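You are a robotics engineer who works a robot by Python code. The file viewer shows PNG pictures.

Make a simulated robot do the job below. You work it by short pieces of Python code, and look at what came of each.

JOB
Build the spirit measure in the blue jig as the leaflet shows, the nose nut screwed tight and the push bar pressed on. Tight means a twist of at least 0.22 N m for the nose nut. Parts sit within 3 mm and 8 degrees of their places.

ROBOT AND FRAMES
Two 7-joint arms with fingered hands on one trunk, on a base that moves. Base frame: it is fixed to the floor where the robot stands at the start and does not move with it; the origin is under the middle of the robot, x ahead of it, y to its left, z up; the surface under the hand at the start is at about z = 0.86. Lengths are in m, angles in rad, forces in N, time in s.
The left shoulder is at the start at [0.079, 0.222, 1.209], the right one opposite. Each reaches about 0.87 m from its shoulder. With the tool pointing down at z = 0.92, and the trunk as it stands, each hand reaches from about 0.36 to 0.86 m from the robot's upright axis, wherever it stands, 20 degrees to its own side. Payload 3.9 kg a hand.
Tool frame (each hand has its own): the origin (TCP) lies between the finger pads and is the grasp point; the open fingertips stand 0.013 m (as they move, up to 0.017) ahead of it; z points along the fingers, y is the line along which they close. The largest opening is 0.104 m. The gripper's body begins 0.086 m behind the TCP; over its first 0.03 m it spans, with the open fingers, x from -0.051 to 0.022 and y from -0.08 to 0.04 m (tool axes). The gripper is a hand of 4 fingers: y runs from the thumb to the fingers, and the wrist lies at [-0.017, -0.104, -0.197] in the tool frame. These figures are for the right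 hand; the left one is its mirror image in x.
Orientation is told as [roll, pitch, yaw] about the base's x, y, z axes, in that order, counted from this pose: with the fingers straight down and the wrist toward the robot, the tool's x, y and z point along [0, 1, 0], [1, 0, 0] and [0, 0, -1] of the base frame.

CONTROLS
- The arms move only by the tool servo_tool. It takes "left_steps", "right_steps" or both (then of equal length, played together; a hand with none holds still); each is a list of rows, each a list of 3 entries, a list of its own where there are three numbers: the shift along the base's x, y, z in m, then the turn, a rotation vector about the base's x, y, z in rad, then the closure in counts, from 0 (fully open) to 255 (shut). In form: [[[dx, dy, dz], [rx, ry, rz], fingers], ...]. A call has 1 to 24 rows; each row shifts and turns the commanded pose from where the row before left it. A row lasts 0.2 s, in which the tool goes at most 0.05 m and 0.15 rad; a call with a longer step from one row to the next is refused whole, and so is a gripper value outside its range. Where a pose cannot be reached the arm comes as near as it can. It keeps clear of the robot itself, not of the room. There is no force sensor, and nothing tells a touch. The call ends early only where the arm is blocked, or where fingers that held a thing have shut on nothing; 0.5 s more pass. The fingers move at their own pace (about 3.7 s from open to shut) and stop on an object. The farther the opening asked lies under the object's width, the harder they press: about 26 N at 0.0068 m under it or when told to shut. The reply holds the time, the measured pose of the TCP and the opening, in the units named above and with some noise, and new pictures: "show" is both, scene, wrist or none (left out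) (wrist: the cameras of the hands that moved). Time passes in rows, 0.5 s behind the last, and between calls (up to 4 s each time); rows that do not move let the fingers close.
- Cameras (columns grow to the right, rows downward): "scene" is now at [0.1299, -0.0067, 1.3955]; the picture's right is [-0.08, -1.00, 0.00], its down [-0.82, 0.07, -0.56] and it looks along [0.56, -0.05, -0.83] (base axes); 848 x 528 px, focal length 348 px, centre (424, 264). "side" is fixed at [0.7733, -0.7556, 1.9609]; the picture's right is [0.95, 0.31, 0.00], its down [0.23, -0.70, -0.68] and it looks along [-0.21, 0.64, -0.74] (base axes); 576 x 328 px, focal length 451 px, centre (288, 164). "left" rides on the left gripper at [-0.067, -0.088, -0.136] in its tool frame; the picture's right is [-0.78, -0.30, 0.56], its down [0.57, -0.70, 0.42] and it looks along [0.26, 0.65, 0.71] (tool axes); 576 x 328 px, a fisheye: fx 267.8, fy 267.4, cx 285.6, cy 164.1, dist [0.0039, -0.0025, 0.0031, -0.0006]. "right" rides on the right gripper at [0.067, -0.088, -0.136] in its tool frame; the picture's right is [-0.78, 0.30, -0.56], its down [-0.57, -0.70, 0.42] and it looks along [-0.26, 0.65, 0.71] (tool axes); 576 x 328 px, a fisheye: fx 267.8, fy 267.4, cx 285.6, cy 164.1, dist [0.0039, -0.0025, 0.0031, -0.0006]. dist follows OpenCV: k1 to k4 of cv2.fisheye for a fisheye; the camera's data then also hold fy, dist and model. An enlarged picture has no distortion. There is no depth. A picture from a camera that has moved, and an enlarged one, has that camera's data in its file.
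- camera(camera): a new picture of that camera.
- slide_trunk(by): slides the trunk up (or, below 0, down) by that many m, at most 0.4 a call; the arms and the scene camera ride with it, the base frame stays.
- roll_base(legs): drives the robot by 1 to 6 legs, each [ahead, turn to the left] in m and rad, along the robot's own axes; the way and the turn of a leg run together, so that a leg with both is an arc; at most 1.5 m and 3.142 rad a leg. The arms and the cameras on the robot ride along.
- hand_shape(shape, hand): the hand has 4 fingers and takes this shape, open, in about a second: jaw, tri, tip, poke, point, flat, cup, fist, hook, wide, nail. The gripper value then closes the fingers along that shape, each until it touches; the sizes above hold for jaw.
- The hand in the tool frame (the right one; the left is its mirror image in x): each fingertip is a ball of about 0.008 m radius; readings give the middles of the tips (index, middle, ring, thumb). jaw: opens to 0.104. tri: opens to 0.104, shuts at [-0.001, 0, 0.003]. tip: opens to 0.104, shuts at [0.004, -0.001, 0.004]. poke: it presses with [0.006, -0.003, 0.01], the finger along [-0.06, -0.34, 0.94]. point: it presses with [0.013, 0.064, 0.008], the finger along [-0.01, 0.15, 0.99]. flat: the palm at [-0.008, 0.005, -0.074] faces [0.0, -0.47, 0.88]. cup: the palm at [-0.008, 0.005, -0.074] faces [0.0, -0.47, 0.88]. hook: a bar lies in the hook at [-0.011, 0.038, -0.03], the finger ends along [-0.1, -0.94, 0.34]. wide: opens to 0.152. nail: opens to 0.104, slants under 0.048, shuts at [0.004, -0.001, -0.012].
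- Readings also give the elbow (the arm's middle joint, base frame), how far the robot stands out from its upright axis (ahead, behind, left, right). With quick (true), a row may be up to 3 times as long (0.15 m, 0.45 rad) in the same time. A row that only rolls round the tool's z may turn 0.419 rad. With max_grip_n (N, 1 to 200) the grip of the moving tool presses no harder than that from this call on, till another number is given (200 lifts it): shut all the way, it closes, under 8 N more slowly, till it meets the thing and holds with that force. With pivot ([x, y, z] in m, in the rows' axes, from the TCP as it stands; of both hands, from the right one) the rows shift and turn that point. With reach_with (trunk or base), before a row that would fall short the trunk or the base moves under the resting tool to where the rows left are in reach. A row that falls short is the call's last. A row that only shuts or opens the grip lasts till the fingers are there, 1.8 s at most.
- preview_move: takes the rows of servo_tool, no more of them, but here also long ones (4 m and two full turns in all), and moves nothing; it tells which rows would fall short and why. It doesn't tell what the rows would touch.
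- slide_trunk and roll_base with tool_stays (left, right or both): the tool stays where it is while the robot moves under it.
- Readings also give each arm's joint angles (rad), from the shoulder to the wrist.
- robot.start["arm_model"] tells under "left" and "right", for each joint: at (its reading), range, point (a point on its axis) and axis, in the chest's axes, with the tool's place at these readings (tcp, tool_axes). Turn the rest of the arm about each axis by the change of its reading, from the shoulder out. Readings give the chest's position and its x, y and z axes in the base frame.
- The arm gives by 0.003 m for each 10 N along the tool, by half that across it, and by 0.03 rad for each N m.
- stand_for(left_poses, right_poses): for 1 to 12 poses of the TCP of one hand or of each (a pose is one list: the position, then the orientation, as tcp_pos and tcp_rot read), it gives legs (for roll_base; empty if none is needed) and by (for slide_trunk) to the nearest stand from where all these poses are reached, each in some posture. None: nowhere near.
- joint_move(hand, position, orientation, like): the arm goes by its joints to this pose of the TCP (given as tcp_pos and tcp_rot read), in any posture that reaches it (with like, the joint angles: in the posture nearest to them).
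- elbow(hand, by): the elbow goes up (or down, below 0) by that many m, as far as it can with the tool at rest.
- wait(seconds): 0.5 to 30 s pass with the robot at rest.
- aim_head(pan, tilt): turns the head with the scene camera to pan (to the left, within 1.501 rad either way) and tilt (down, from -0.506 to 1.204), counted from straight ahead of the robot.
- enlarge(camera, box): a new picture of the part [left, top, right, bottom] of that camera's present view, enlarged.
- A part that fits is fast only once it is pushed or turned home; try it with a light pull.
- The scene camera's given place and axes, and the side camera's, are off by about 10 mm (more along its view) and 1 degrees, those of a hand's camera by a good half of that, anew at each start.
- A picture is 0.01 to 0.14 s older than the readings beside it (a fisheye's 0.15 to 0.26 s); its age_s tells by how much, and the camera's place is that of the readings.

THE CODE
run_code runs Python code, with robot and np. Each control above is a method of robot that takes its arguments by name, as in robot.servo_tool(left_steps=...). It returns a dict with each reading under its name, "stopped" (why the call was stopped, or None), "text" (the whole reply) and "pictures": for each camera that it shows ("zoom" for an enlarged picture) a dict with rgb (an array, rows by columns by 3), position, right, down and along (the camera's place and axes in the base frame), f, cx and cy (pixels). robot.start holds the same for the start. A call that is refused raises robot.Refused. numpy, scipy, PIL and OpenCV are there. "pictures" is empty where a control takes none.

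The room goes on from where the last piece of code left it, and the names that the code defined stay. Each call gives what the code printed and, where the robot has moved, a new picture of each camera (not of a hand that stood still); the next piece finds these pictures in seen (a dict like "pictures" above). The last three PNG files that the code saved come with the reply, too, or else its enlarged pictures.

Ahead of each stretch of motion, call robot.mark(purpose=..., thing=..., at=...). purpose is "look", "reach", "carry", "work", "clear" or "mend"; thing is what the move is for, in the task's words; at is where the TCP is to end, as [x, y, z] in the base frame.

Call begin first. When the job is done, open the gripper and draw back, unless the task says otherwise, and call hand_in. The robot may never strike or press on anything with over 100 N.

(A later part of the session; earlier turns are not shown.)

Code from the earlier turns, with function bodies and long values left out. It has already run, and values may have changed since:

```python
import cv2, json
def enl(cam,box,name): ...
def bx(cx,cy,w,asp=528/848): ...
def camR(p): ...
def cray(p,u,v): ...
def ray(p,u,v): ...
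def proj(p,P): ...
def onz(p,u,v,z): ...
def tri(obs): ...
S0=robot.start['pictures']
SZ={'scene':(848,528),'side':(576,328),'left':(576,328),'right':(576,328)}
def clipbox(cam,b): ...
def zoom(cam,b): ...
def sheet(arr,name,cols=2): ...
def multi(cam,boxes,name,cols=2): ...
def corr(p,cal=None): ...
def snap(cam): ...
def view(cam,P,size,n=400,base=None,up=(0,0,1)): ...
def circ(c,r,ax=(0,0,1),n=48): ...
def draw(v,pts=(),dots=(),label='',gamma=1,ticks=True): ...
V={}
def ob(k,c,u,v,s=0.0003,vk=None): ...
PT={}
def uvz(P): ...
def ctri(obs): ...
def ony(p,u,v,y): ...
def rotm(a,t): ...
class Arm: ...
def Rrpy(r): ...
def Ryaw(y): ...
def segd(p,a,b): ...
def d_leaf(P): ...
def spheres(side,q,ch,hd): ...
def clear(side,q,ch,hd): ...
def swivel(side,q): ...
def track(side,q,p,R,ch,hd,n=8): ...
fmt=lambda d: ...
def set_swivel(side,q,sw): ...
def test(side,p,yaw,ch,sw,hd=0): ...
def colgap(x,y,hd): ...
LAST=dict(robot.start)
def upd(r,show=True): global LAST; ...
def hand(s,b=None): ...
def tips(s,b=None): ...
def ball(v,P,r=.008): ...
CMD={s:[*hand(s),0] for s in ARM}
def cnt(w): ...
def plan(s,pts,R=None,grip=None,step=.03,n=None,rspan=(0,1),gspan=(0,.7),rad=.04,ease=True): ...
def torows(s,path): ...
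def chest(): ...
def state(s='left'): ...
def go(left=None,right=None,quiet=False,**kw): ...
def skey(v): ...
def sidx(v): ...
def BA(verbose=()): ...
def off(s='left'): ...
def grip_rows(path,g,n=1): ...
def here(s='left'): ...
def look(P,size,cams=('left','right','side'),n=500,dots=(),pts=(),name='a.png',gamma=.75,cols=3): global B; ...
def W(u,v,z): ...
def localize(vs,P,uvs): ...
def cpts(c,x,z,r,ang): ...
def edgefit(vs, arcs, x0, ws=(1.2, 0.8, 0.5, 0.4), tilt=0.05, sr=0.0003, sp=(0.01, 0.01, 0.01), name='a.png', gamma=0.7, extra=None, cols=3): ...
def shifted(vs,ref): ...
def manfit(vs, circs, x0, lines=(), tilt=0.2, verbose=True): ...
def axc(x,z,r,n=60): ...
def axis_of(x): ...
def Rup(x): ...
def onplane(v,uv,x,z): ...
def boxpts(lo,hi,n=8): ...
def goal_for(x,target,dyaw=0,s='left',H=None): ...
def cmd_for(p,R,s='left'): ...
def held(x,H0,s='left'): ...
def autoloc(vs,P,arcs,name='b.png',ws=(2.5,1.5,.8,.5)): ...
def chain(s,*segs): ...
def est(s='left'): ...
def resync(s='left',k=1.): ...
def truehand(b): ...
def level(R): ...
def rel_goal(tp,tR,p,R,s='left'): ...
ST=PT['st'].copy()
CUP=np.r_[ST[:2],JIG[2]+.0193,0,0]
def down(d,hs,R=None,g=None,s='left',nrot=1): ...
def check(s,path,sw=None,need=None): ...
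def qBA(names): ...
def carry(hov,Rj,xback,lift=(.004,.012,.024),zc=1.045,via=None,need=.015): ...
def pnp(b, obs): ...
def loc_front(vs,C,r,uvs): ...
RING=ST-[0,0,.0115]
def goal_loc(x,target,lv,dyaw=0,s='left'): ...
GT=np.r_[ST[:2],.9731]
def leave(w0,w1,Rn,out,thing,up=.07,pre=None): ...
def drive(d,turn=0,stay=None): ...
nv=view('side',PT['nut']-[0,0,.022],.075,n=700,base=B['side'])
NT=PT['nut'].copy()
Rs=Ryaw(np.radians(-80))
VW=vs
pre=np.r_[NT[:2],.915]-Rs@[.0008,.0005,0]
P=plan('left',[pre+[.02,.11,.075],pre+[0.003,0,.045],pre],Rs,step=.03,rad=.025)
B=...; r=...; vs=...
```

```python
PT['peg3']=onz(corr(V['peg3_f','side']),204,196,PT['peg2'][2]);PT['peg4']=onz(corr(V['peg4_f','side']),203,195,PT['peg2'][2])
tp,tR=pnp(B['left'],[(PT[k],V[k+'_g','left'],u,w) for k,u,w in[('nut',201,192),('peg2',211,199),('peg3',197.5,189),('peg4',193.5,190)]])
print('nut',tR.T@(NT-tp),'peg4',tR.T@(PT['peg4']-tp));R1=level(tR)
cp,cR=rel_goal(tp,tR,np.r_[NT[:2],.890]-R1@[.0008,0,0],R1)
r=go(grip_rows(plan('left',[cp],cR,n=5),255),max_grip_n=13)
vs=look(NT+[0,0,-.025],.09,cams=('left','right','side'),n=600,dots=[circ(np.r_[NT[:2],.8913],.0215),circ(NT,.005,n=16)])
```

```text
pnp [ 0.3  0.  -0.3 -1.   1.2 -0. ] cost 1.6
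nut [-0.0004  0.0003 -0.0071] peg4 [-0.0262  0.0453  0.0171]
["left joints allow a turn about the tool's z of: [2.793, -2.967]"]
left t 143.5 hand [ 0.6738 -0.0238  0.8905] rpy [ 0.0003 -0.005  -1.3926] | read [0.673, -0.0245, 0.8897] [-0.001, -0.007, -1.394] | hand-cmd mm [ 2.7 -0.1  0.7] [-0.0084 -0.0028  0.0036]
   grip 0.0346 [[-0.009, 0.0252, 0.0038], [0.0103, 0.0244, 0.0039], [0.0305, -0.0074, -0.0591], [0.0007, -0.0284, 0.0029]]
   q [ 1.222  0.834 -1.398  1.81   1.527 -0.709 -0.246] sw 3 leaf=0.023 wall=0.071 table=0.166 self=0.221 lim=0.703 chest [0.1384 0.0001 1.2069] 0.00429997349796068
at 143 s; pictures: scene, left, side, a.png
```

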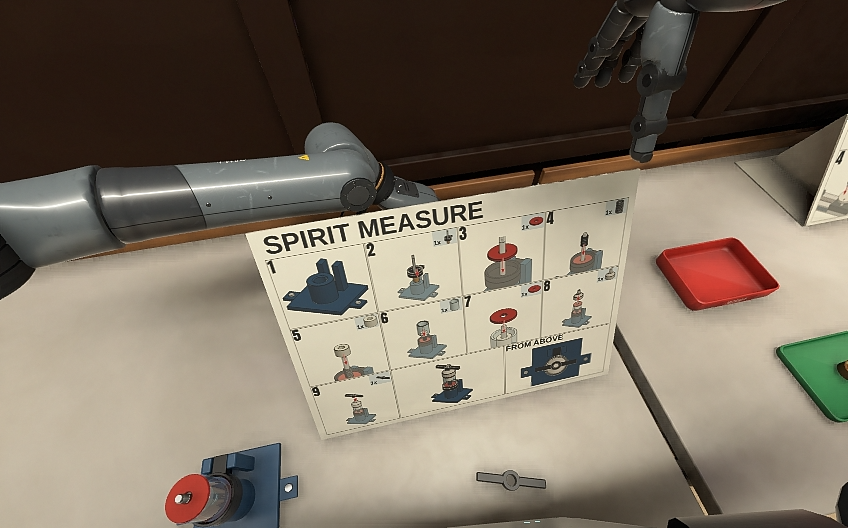

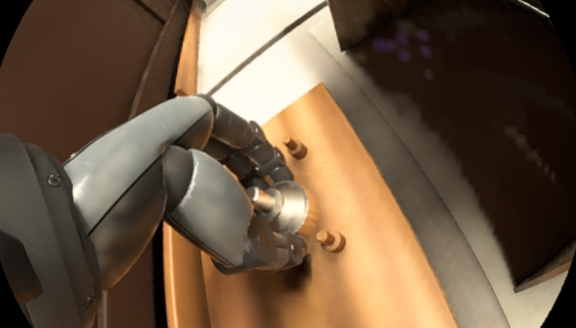

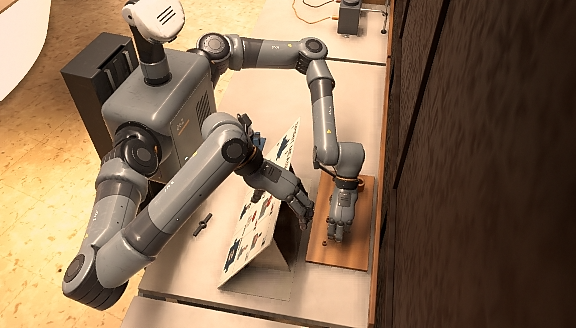

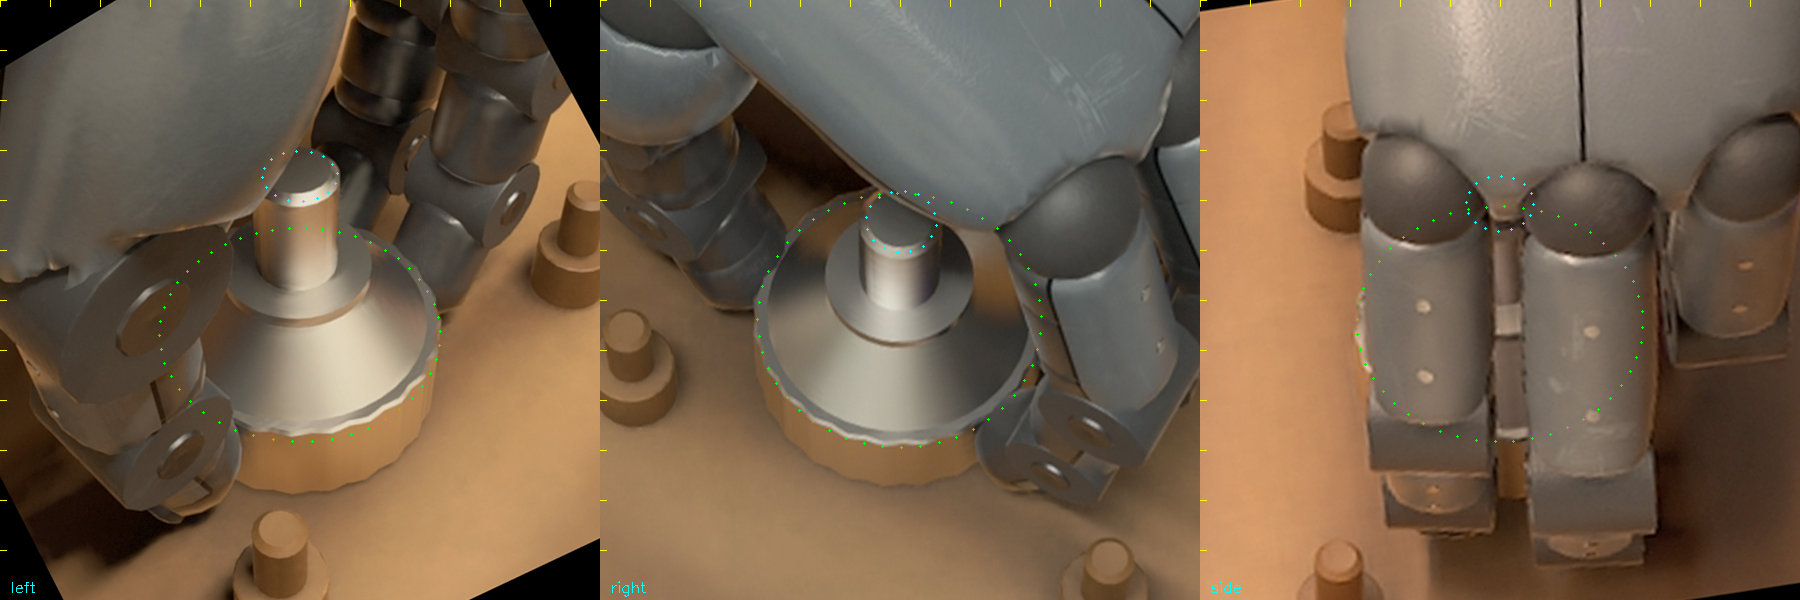

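```python
resync(k=.8);p0,R0_,g=CMD['left']
XS=-.225;d=XS-chest()[0][0]
Rj=Ryaw(np.radians(70));hov=ST+[0,0,.0135+.008]
end=np.array([hov[0]-d+.012,hov[1]+.03,1.06])
P=chain('left',lambda:[(p0+[0,0,h],R0_,g) for h in(.004,.013,.027)],lambda:plan('left',[p0+[.012,.005,.15],W(.70,.08,1.075),end],Ryaw(np.radians(35)),n=21,rspan=(.3,1),rad=.06))
ok=check('left',P,need=.015)
q=np.array(LAST['left_joint angles']);ch,hd=chest()
for p,R,_ in P: q,_=track('left',q,p,R,ch,hd,n=1)
dm=min(clear('left',q,ch+[s*d,0,0],hd)['leaf'] for s in np.linspace(0,1,15));print('drive clearance',dm)
robot.mark(purpose='carry',thing='nose nut, onto the stem',at=[*ST[:2],1.002])
if ok and dm>.02 and not go(P)['stopped'] and not drive(d)['stopped']:
    P=plan('left',[hov+[0,0,.02],hov],Rj,n=6,rad=.015)
    if check('left',P): r=go(P)
    vs=look(ST+[0,0,.008],.1,cams=('scene','side','left','right'),n=600,pts=[ST],gamma=.7,cols=2)
```

```text
left 24 rows; min leaf=0.024 wall=0.033 table=0.173 self=0.173 lim=0.176 | end leaf=0.099 wall=0.038 table=0.317 self=0.177 lim=0.200 sw 11 [ 1.38  1.52 -1.36  2.31  1.04 -1.48  1.78] every row is in reach
drive clearance 0.04705964924273426
["left joints allow a turn about the tool's z of: [4.363, -1.396]"]
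left t 148.7 hand [0.6785 0.2578 1.0578] rpy [0.0008 0.004  0.6056] | read [0.679, 0.2574, 1.057] [0.0, 0.004, 0.607] | hand-cmd mm [-1.5 -0.1 -2.2] [-0.0016  0.0038 -0.0052]
   grip 0.0345 [[-0.009, 0.0252, 0.0038], [0.0103, 0.0244, 0.0039], [0.0298, -0.0043, -0.0643], [0.0004, -0.0286, 0.0024]]
   q [ 1.351  1.518 -1.335  2.314  1.033 -1.48   1.772] sw 10 leaf=0.097 wall=0.038 table=0.315 self=0.177 lim=0.199 chest [0.1384 0.0004 1.2064] 0.004399971605663162
scene [-0.1    -0.007   1.3956] [array([-0.1   , -0.007 ,  1.3956]), array([-0.1   , -0.007 ,  1.3956])]
base [-0.227, 0.0002, -0.001] [-0.2289 -0.0014  1.2065] 0.0043 t 150.9
left 6 rows; min leaf=0.140 wall=0.407 table=0.292 self=0.178 lim=0.121 | end leaf=0.140 wall=0.430 table=0.292 self=0.202 lim=0.121 sw 7 [ 1.36  1.2  -1.37  2.16  1.16 -1.89  2.43] every row is in reach
["left joints allow a turn about the tool's z of: [5.236, -0.698]"]
left t 152.5 hand [0.3072 0.2285 1.0125] rpy [0.0026 0.0007 1.2198] | read [0.308, 0.2296, 1.0106] [0.001, 0.001, 1.221] | hand-cmd mm [ 2.6  0.7 -1. ] [ 0.0002  0.0027 -0.002 ]
   grip 0.0345 [[-0.009, 0.0252, 0.0038], [0.0103, 0.0244, 0.0039], [0.0298, -0.0043, -0.0643], [0.0004, -0.0286, 0.0024]]
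   q [ 1.349  1.199 -1.375  2.157  1.154 -1.881  2.424] sw 7 leaf=0.137 wall=0.428 table=0.289 self=0.201 lim=0.126 chest [-0.2256 -0.0014  1.2075] 0.00429997349796068
at 152 s; pictures: scene, right, left, side, a.png
```

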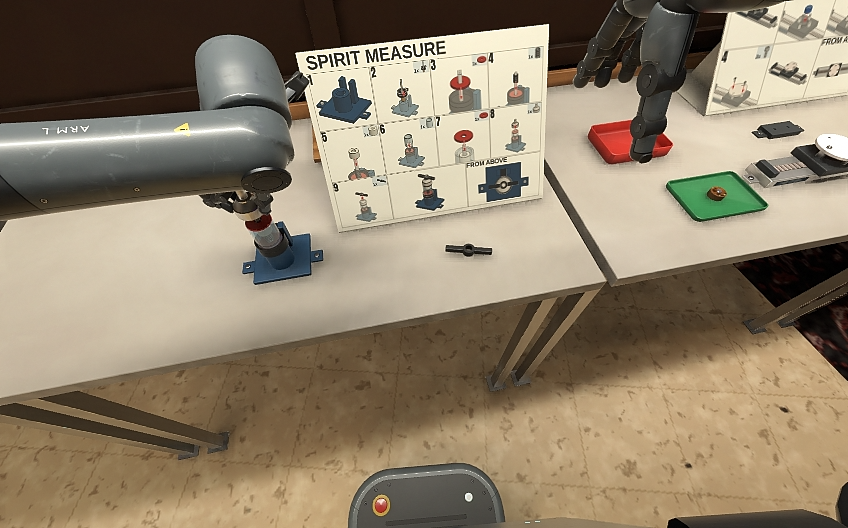

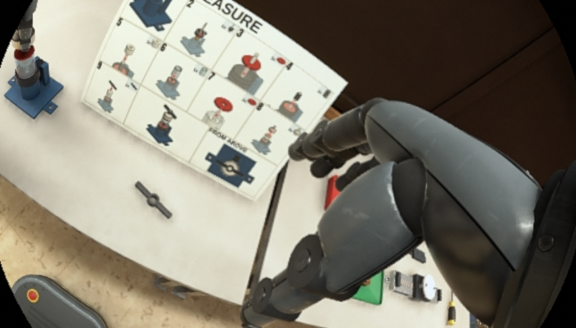

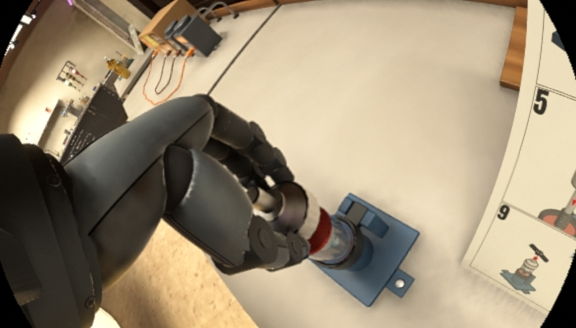

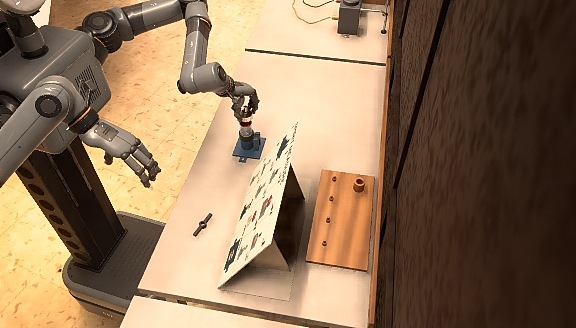

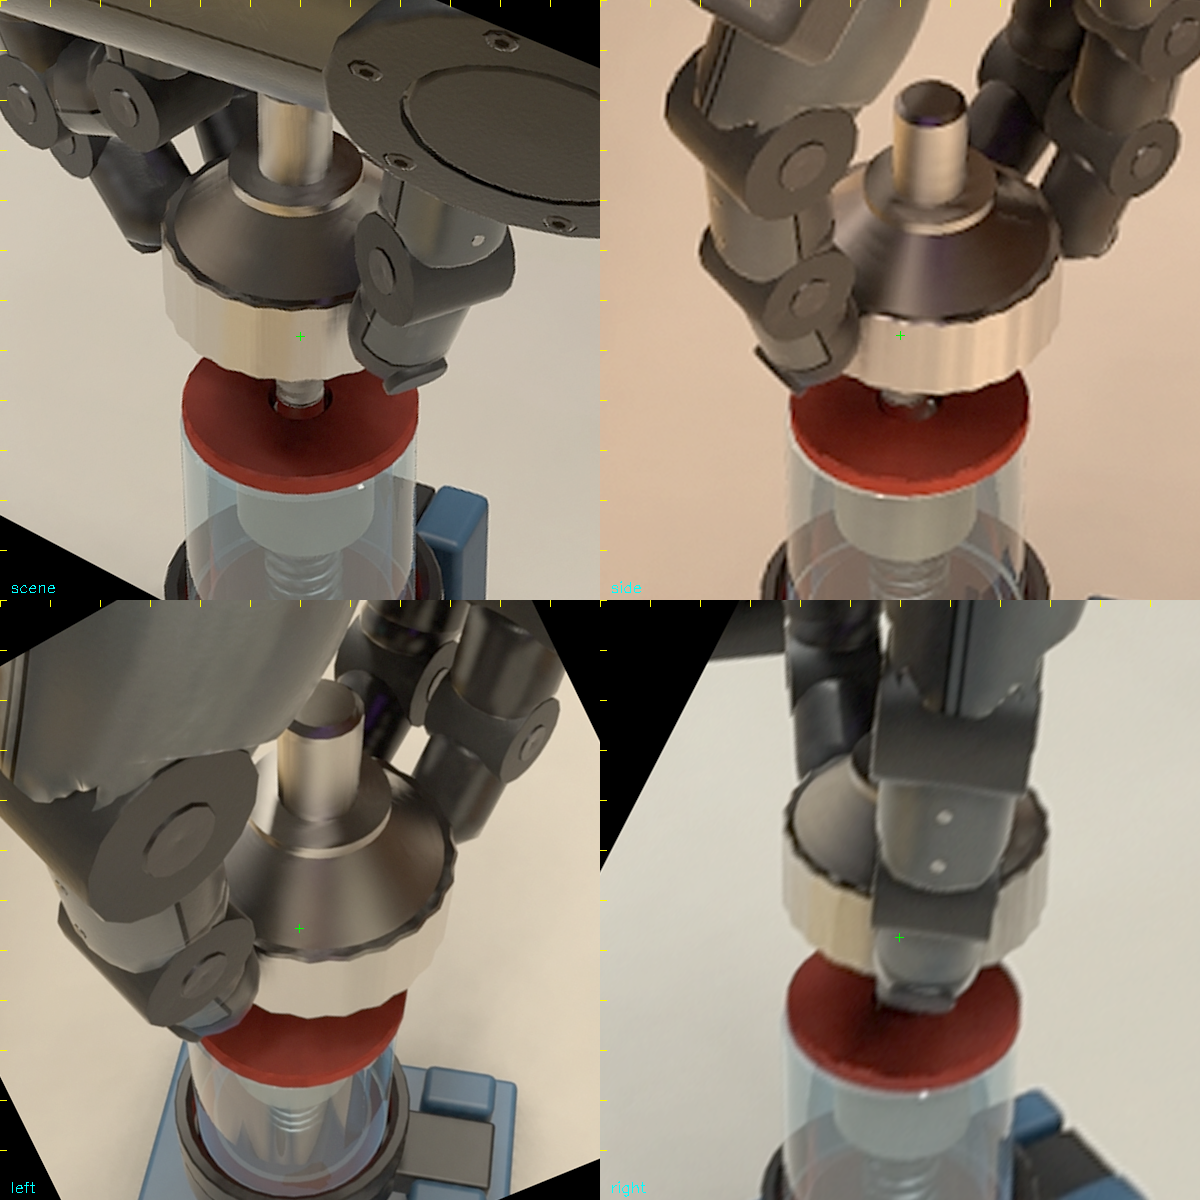

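```python
lw_=localize(VW,ST,[(296,166),(305,159),(302,206)])
xW=edgefit(lw_,[(-.0004,.02,{i:[(100,260)] for i in range(3)}),(-.0036,.02,{i:[(-80,80)] for i in range(3)})],GT+[.0008,0,.0043],tilt=.003,sr=.0001,name=None)
WT=xW[:3];print('washer top rel stem top',WT-ST)
lv=autoloc(vs,WT,[(-.0004,.02,{0:[(90,105),(-110,-90)],1:[(90,100)],3:[(90,110),(-110,-90)]}),(-.0036,.02,{0:[(-85,85)],1:[(-85,85)],2:[(-45,80)],3:[(-85,85)]})],name='b.png')
hp,hR=hand('left')
xn=manfit(lv,[(0,0,.0048,.0004,{1:[(331,79),(302,98),(360,98),(331,117)],2:[(322,79),(357,104),(322,128)]}),
  (-.018,.0005,.011,.0003,{0:[(230,168),(363,168),(296,207)],1:[(265,186),(396,186),(330,228)],2:[(391,202),(320,251),(249,202)]}),
  (-.0312,.0006,.0213,.0003,{0:[(162,231),(296,310),(210,291)],1:[(461,243),(331,324),(410,306)],2:[(456,257),(318,361),(400,340)],3:[(185,228),(449,228),(240,287)]}),
  (-.0457,.0006,.0213,.0003,{0:[(296,380),(165,300),(220,364)],1:[(331,393),(459,307),(400,380)],2:[(318,417),(447,315),(385,403)],3:[(187,298),(446,298),(250,368)]})],hp+[0,0,.032],
  [(.006,.0002,{0:[(259,130),(332,130)],1:[(295,150),(367,150)],2:[(279,170),(360,170)]})])
print('top',xn[:3]-ST,'bottom',xn[:3]-.0457*axis_of(xn)-ST)
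hp2=hp+lv[2]['sh'];print('axis in tool',hR.T@(xn[:3]-.036*axis_of(xn)-hp2),hR.T@axis_of(xn))
sheet([draw(v,gamma=.7,dots=[axc(xn,xn[5+k],xn[9+k],30) for k in range(4)]+[circ(WT-[0,0,.0036],.02)]) for v in lv],'a.png',2)
import os;os.remove('b.png')
```

```text
local scene [ 0.1 -0.2 -0.1]
 local side [-0.7 -0.2  0.1]
 local left [ 0.4 -0.2  0.1]
fit [0.3053 0.2283 0.9776] tilt [-0.0009  0.0012] r [20.11 20.15] sd [0.04 0.04 0.09 2.39 2.28] inliers 198 / 198
washer top rel stem top [ 0.0007  0.0005 -0.0144]
fit [0.304  0.2277 0.9785] tilt [ 0. -0.] r [20.01 20.02] sd [1.06 0.68 1.21 0.1  0.1 ] inliers 42 / 42
 local scene [ 0.2 -0.1  0.2]
fit [0.306  0.2285 0.9777] tilt [-0.  0.] r [20.   20.01] sd [0.61 1.29 1.33 0.1  0.1 ] inliers 38 / 38
 local side [-0.7 -0.3  0. ]
fit [0.3042 0.2266 0.9778] tilt [-0.  0.] r [20.01] sd [0.21 0.79 1.5  0.1  0.1 ] inliers 26 / 26
 local left [1.2 1.3 0.6]
fit [0.3059 0.2286 0.9777] tilt [ 0. -0.] r [20. 20.] sd [0.49 1.07 1.05 0.1  0.1 ] inliers 42 / 45
 local right [-0.6 -0.  -0.3]
fit [0.3083 0.2302 1.0438] tilt [ 0.0052 -0.0065] z [  0.  -18.5 -30.5 -45.8] r [ 4.82 10.82 21.78 21.83  5.92] sd [0.09 0.15 0.18 3.87 6.46] 
 res [-0.2 -0.1 -0.1  0.1  0.2  0.2 -0.1 -0.2  0.2 -0.1  0.1 -0.   0.4  0.1 -0.  -0.4  0.3  0.1  0.2 -0.2 -0.2 -0.2  0.1 -0.1 -0.1  0.1 -0.   0.1 -0.1  0.2 -0.1
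 -0.2 -0.4 -0.1  0.   0.3  0.2 -0.2  0.1  0.6 -0.1  0.1 -0.   0.  -0.1  0. ]
top [0.0038 0.0024 0.0518] bottom [0.0035 0.0027 0.0061]
axis in tool [0.0004 0.0006 0.0053] [-0.0045 -0.005  -1.    ]
at 152 s; pictures: a.png
```

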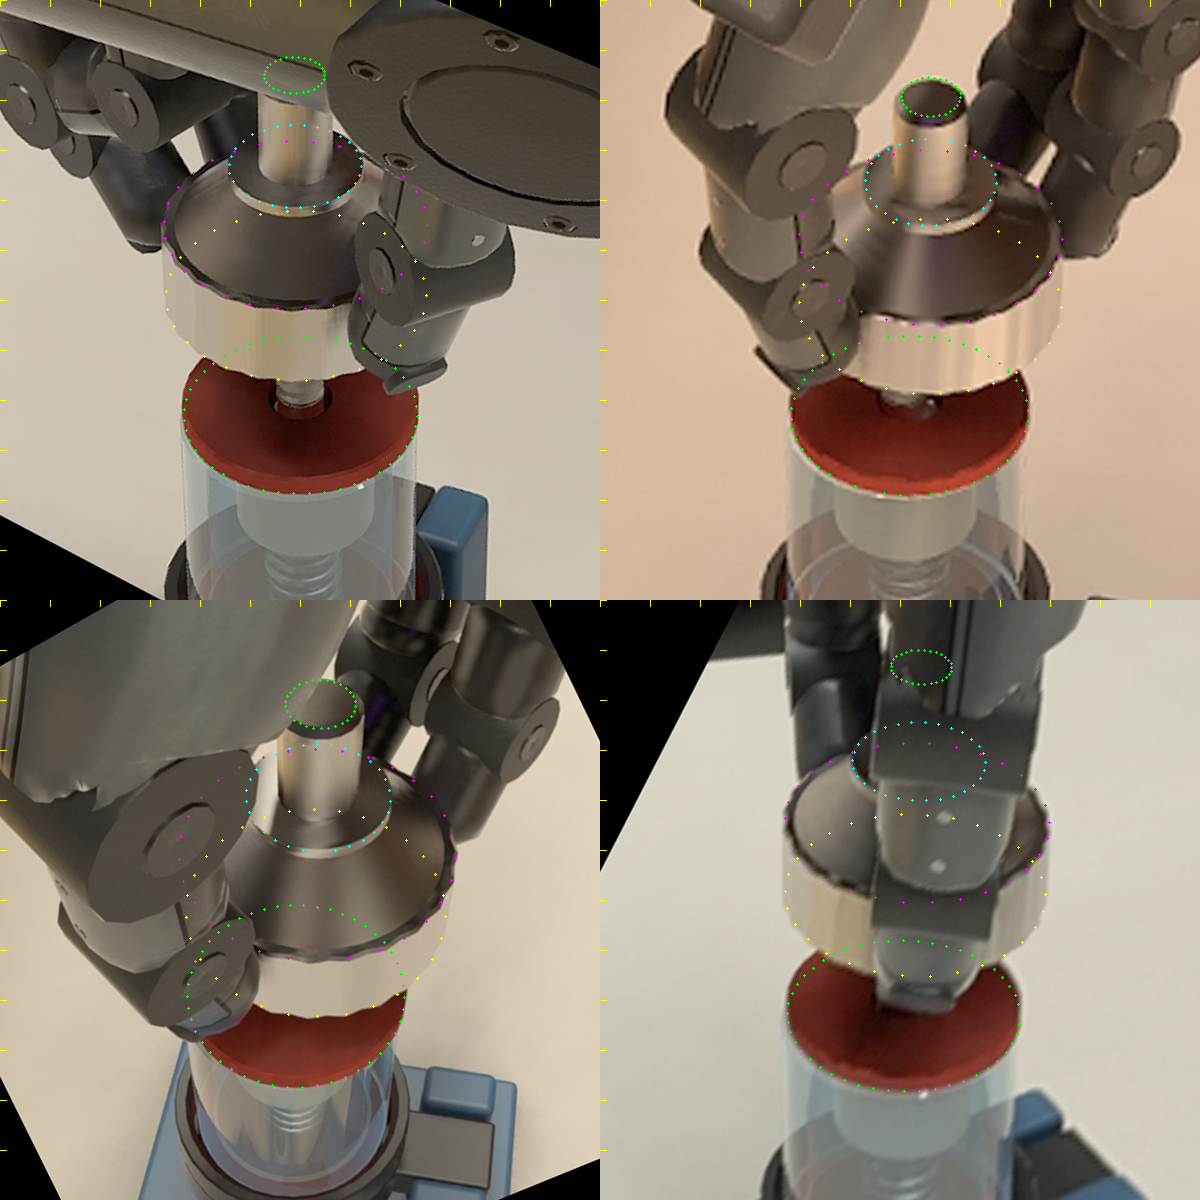

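```python
FB={c:dict(B[c]) for c in('scene','side','right')};FSH={v['cam']:v['sh'] for v in lv}
VC=ST+[0,0,-.008]
def fview(c): 
    v=view(c,VC,.13,n=650,base=FB[c]);v['position']=v['position']+FSH[c];return v
FREF={c:fview(c) for c in FB}
def fviews():
    out=[]
    for c in FB:
        v=fview(c);g=lambda im:cv2.cvtColor(im,cv2.COLOR_RGB2GRAY).astype(np.float32)
        t=g(FREF[c]['rgb'])[520:610,215:440];m=cv2.matchTemplate(g(v['rgb'])[495:635,190:465],t,cv2.TM_CCOEFF_NORMED);y,x=np.unravel_index(m.argmax(),m.shape)
        sub=lambda a,b,c_:.5*(a-c_)/(a-2*b+c_)
        dx,dy=(x-25+sub(*m[y,x-1:x+2]),y-25+sub(*m[y-1:y+2,x])) if 0<x<50 and 0<y<50 and m.max()>.7 else (0,0)
        if c=='side':dx=dy=0
        v['cx']+=dx;v['cy']+=dy;print(c,'shift px',round(float(dx),1),round(float(dy),1),round(float(m.max()),2),end=' | ');out.append(v)
    print();return out
def nutdots(zb): return [circ(np.r_[ST[:2],zb],.0218,n=40),circ(np.r_[ST[:2],zb+.0153],.0218,n=40),circ(np.r_[ST[:2],zb+.0458],.0048,n=16),circ(WT-[0,0,.0036],.0201,n=40)]
def shownut(zb,name='a.png'):
    global FV
    FV=fviews();sheet([draw(v,gamma=.7,dots=nutdots(zb),label=v['cam'])[:, 25:625] for v in FV],name,3)
NB=ST[2]+.0061-CMD['left'][0][2]   # nut bottom = cmd z + NB while it hangs free
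r=go(down([-.0035,-.0026],[.001,.003,.005,.007,.0085,.0096]))
zb=CMD['left'][0][2]+NB;print('expected bottom',zb)
shownut(zb)
```

```text
["left joints allow a turn about the tool's z of: [5.236, -0.524]"]
left t 153.9 hand [0.3045 0.2255 1.0017] rpy [0.0027 0.0006 1.2194] | read [0.3036, 0.2276, 1.0009] [0.001, 0.001, 1.221] | hand-cmd mm [ 3.5  0.3 -2.2] [ 0.0003  0.0028 -0.0023]
   grip 0.0345 [[-0.009, 0.0252, 0.0038], [0.0103, 0.0244, 0.0039], [0.0298, -0.0043, -0.0643], [0.0004, -0.0286, 0.0024]]
   q [ 1.333  1.189 -1.384  2.164  1.138 -1.878  2.443] sw 7 leaf=0.134 wall=0.431 table=0.279 self=0.199 lim=0.129 chest [-0.2252 -0.0013  1.2075] 0.00429997349796068
expected bottom 0.9885177264750741
scene shift px 1.0 -0.7 0.98 | side shift px 0.0 0.0 1.0 | right shift px 2.0 0.1 0.99 |
at 154 s; pictures: scene, left, side, a.png
```

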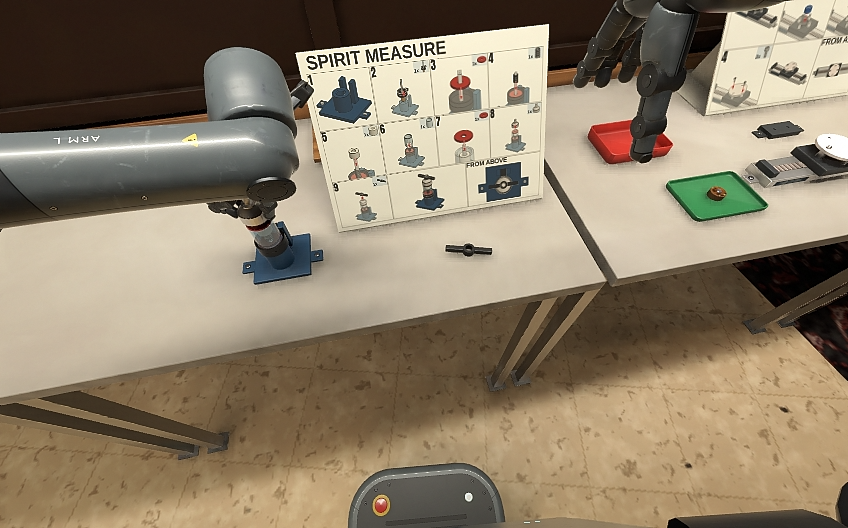

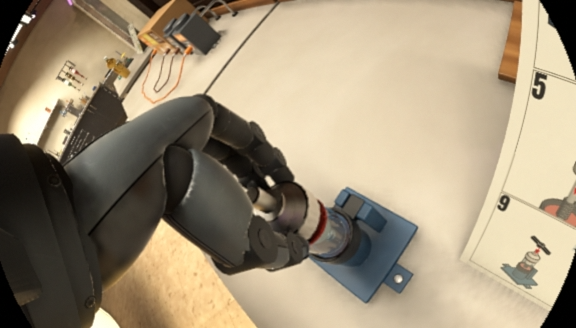

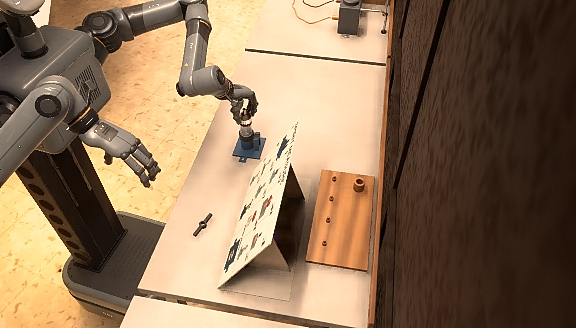

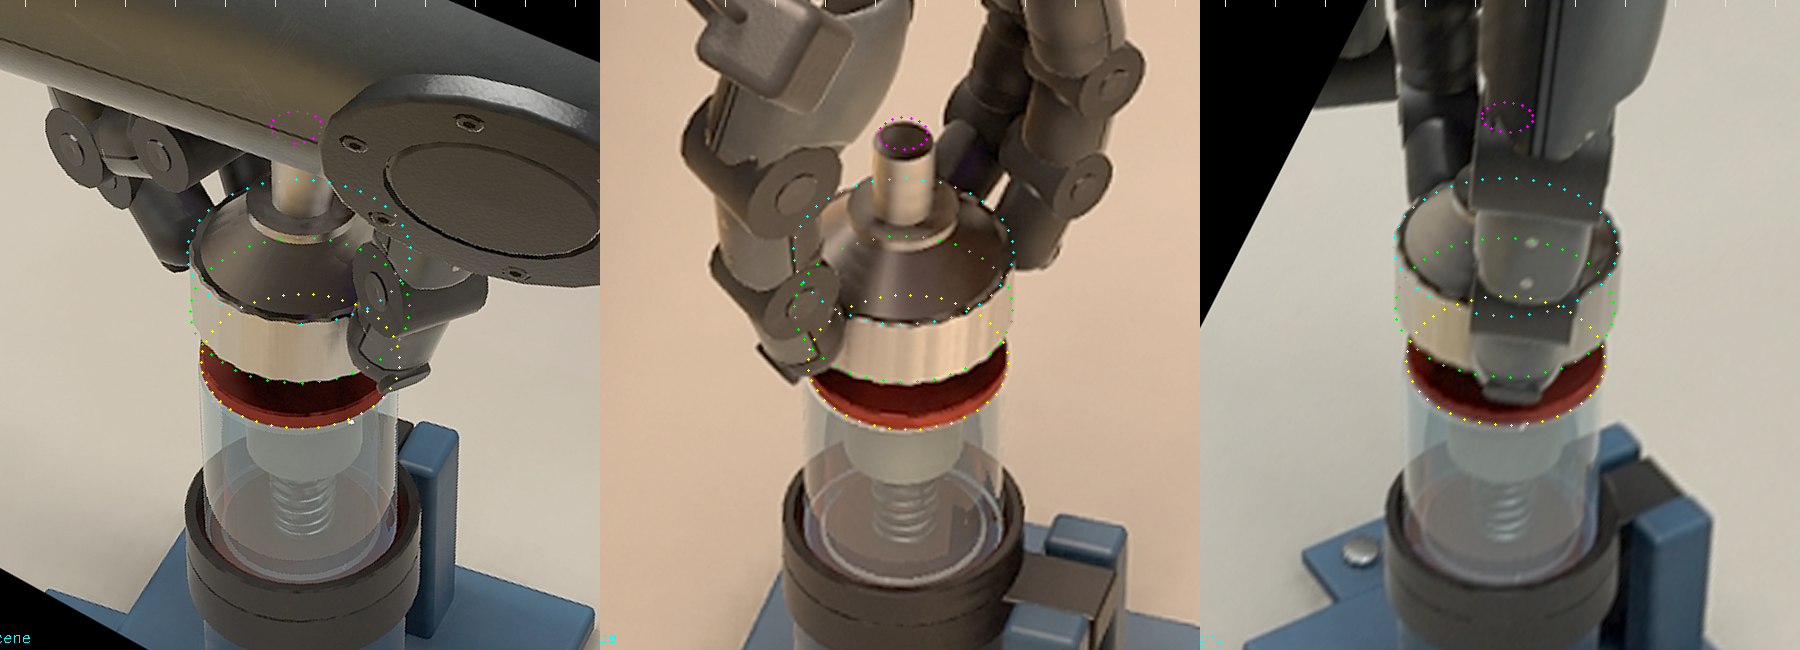

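```python
def nutfit(zb,rng,name=None):
    # rng: {view: [(a0,a1)..]} visible parts of the band's lower edge
    x=edgefit(FV,[(0,.0217,rng)],np.r_[ST[:2],zb],ws=(2,1,.6),tilt=.004,sr=.00003,sp=(.0007,.0007,.01),name=name)
    print('nut bottom z %.4f gap to washer %.1f mm, xy off'%(x[2],1000*(x[2]-WT[2])),np.round(1000*(x[:2]-ST[:2]),1));return x
RG70={0:[(-80,20)],1:[(-30,80)],2:[(-80,-25),(25,80)]}
x=nutfit(zb,RG70);NB=x[2]-CMD['left'][0][2]
def handview(size=.075,n=600,c=(0,0,.0)):
    b=dict(S0['left'],cam='left');p,R=hand('left',b);return view('left',p+R@np.array(c),size,n=n,base=b)
HV0=handview()
r=go(down([0,0],[.0015,.003,.004]))
zb=CMD['left'][0][2]+NB;print('expected bottom',zb)
shownut(zb);x=nutfit(zb+.0005,RG70)
HV1=handview();sheet([draw(HV0,gamma=.6),draw(HV1,gamma=.6),np.dstack([HV0['rgb'][...,1],HV1['rgb'][...,1],HV1['rgb'][...,1]])],'b.png',3)
```

```text
fit [0.305  0.2275 0.9886] tilt [ 0.001  -0.0009] r [21.69] sd [0.11 0.19 0.14 3.8  3.94] inliers 45 / 66
nut bottom z 0.9886 gap to washer 11.0 mm, xy off [ 0.4 -0.3]
["left joints allow a turn about the tool's z of: [5.236, -0.524]"]
left t 154.8 hand [0.3047 0.2253 0.9986] rpy [0.0043 0.0008 1.2198] | read [0.3026, 0.2263, 0.9963] [0.003, 0.001, 1.221] | hand-cmd mm [ 3.6  0.  -1.3] [ 0.0007  0.0043 -0.0019]
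   grip 0.0345 [[-0.009, 0.0252, 0.0038], [0.0103, 0.0244, 0.0039], [0.0298, -0.0043, -0.0643], [0.0004, -0.0286, 0.0024]]
   q [ 1.328  1.185 -1.389  2.162  1.131 -1.873  2.447] sw 7 leaf=0.132 wall=0.431 table=0.275 self=0.199 lim=0.134 chest [-0.2252 -0.0013  1.2075] 0.004399971605663162
expected bottom 0.9846122766194749
scene shift px 2.3 -0.2 0.98 | side shift px 0.0 0.0 0.98 | right shift px 2.2 0.2 0.99 | 
fit [0.3047 0.2274 0.9842] tilt [ 0.0013 -0.0008] r [21.7] sd [0.1  0.18 0.14 3.8  3.92] inliers 52 / 68
nut bottom z 0.9842 gap to washer 6.6 mm, xy off [ 0.2 -0.5]
at 155 s; pictures: scene, left, side, a.png, b.png
```

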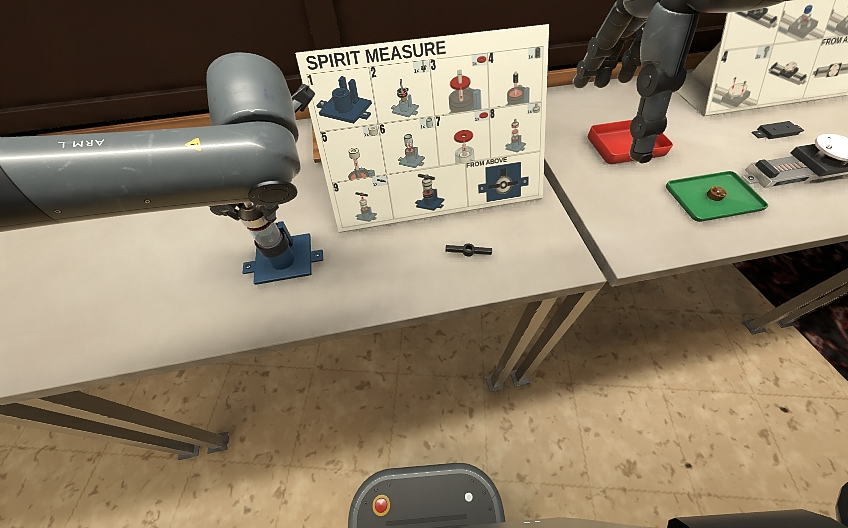

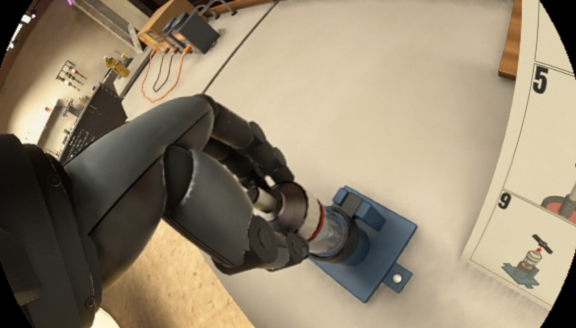

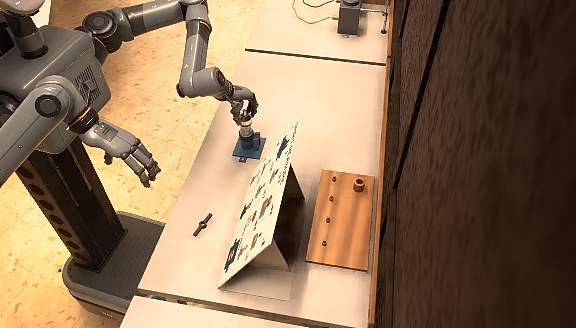

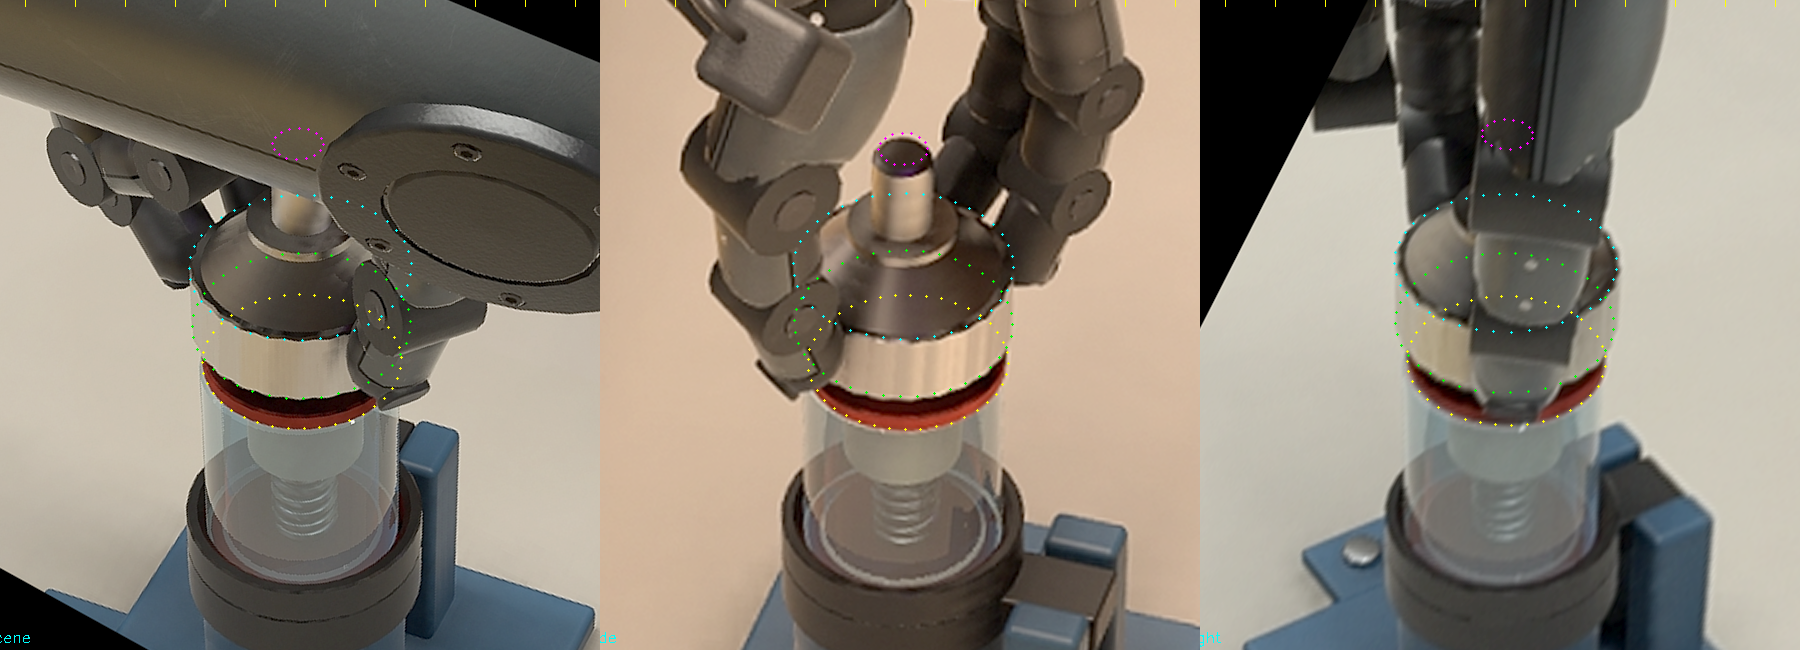

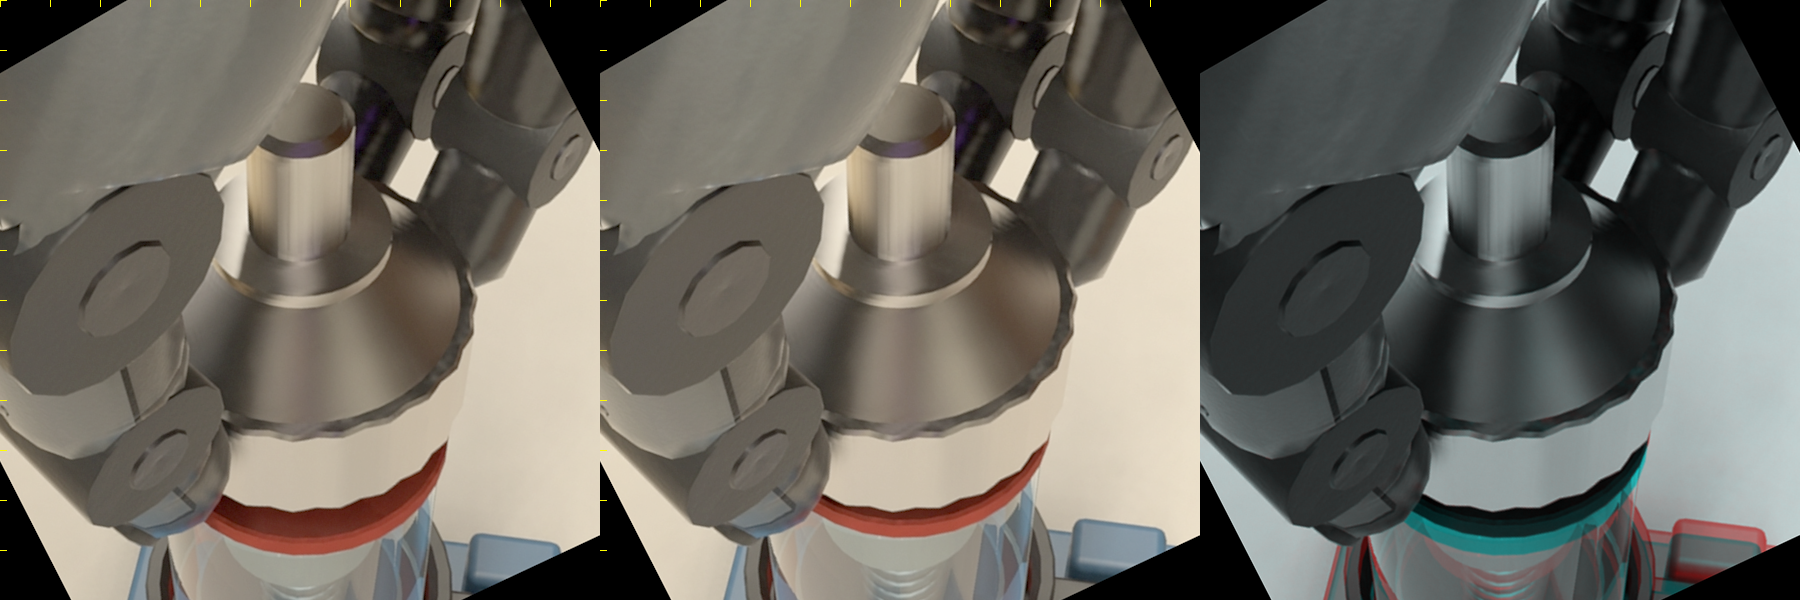

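```python
NB=x[2]-CMD['left'][0][2]
r=go(down([-.0001,.0003],[.0013,.0026,.0035]))
zb=CMD['left'][0][2]+NB;print('expected bottom',zb)
shownut(zb);x=nutfit(zb+.0008,RG70)
def hdiff(a,b,name='b.png'): sheet([draw(a,gamma=.6),draw(b,gamma=.6),np.dstack([a['rgb'][...,1],b['rgb'][...,1],b['rgb'][...,1]])],name,3)
HV1=handview();hdiff(HV0,HV1)
```

```text
["left joints allow a turn about the tool's z of: [5.236, -0.524]"]
left t 155.8 hand [0.3043 0.2254 0.9968] rpy [0.0016 0.0005 1.2198] | read [0.3031, 0.2276, 0.9955] [-0.001, 0.001, 1.221] | hand-cmd mm [ 3.4 -0.2  0.3] [ 0.      0.0017 -0.0019]
   grip 0.0343 [[-0.009, 0.0252, 0.0038], [0.0103, 0.0244, 0.0039], [0.0298, -0.0043, -0.0643], [0.0004, -0.0286, 0.0024]]
   q [ 1.323  1.187 -1.391  2.162  1.124 -1.869  2.449] sw 7 leaf=0.132 wall=0.431 table=0.273 self=0.199 lim=0.138 chest [-0.226  -0.0018  1.2076] 0.00429997349796068
expected bottom 0.9806987178976356
scene shift px 1.8 1.0 0.98 | side shift px 0.0 0.0 0.98 | right shift px 1.6 2.2 0.99 | 
fit [0.3043 0.2273 0.9828] tilt [ 0.0004 -0.0003] r [21.7] sd [0.11 0.2  0.15 3.84 3.93] inliers 44 / 66
nut bottom z 0.9828 gap to washer 5.2 mm, xy off [-0.3 -0.5]
at 156 s; pictures: scene, side, a.png, b.png
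```

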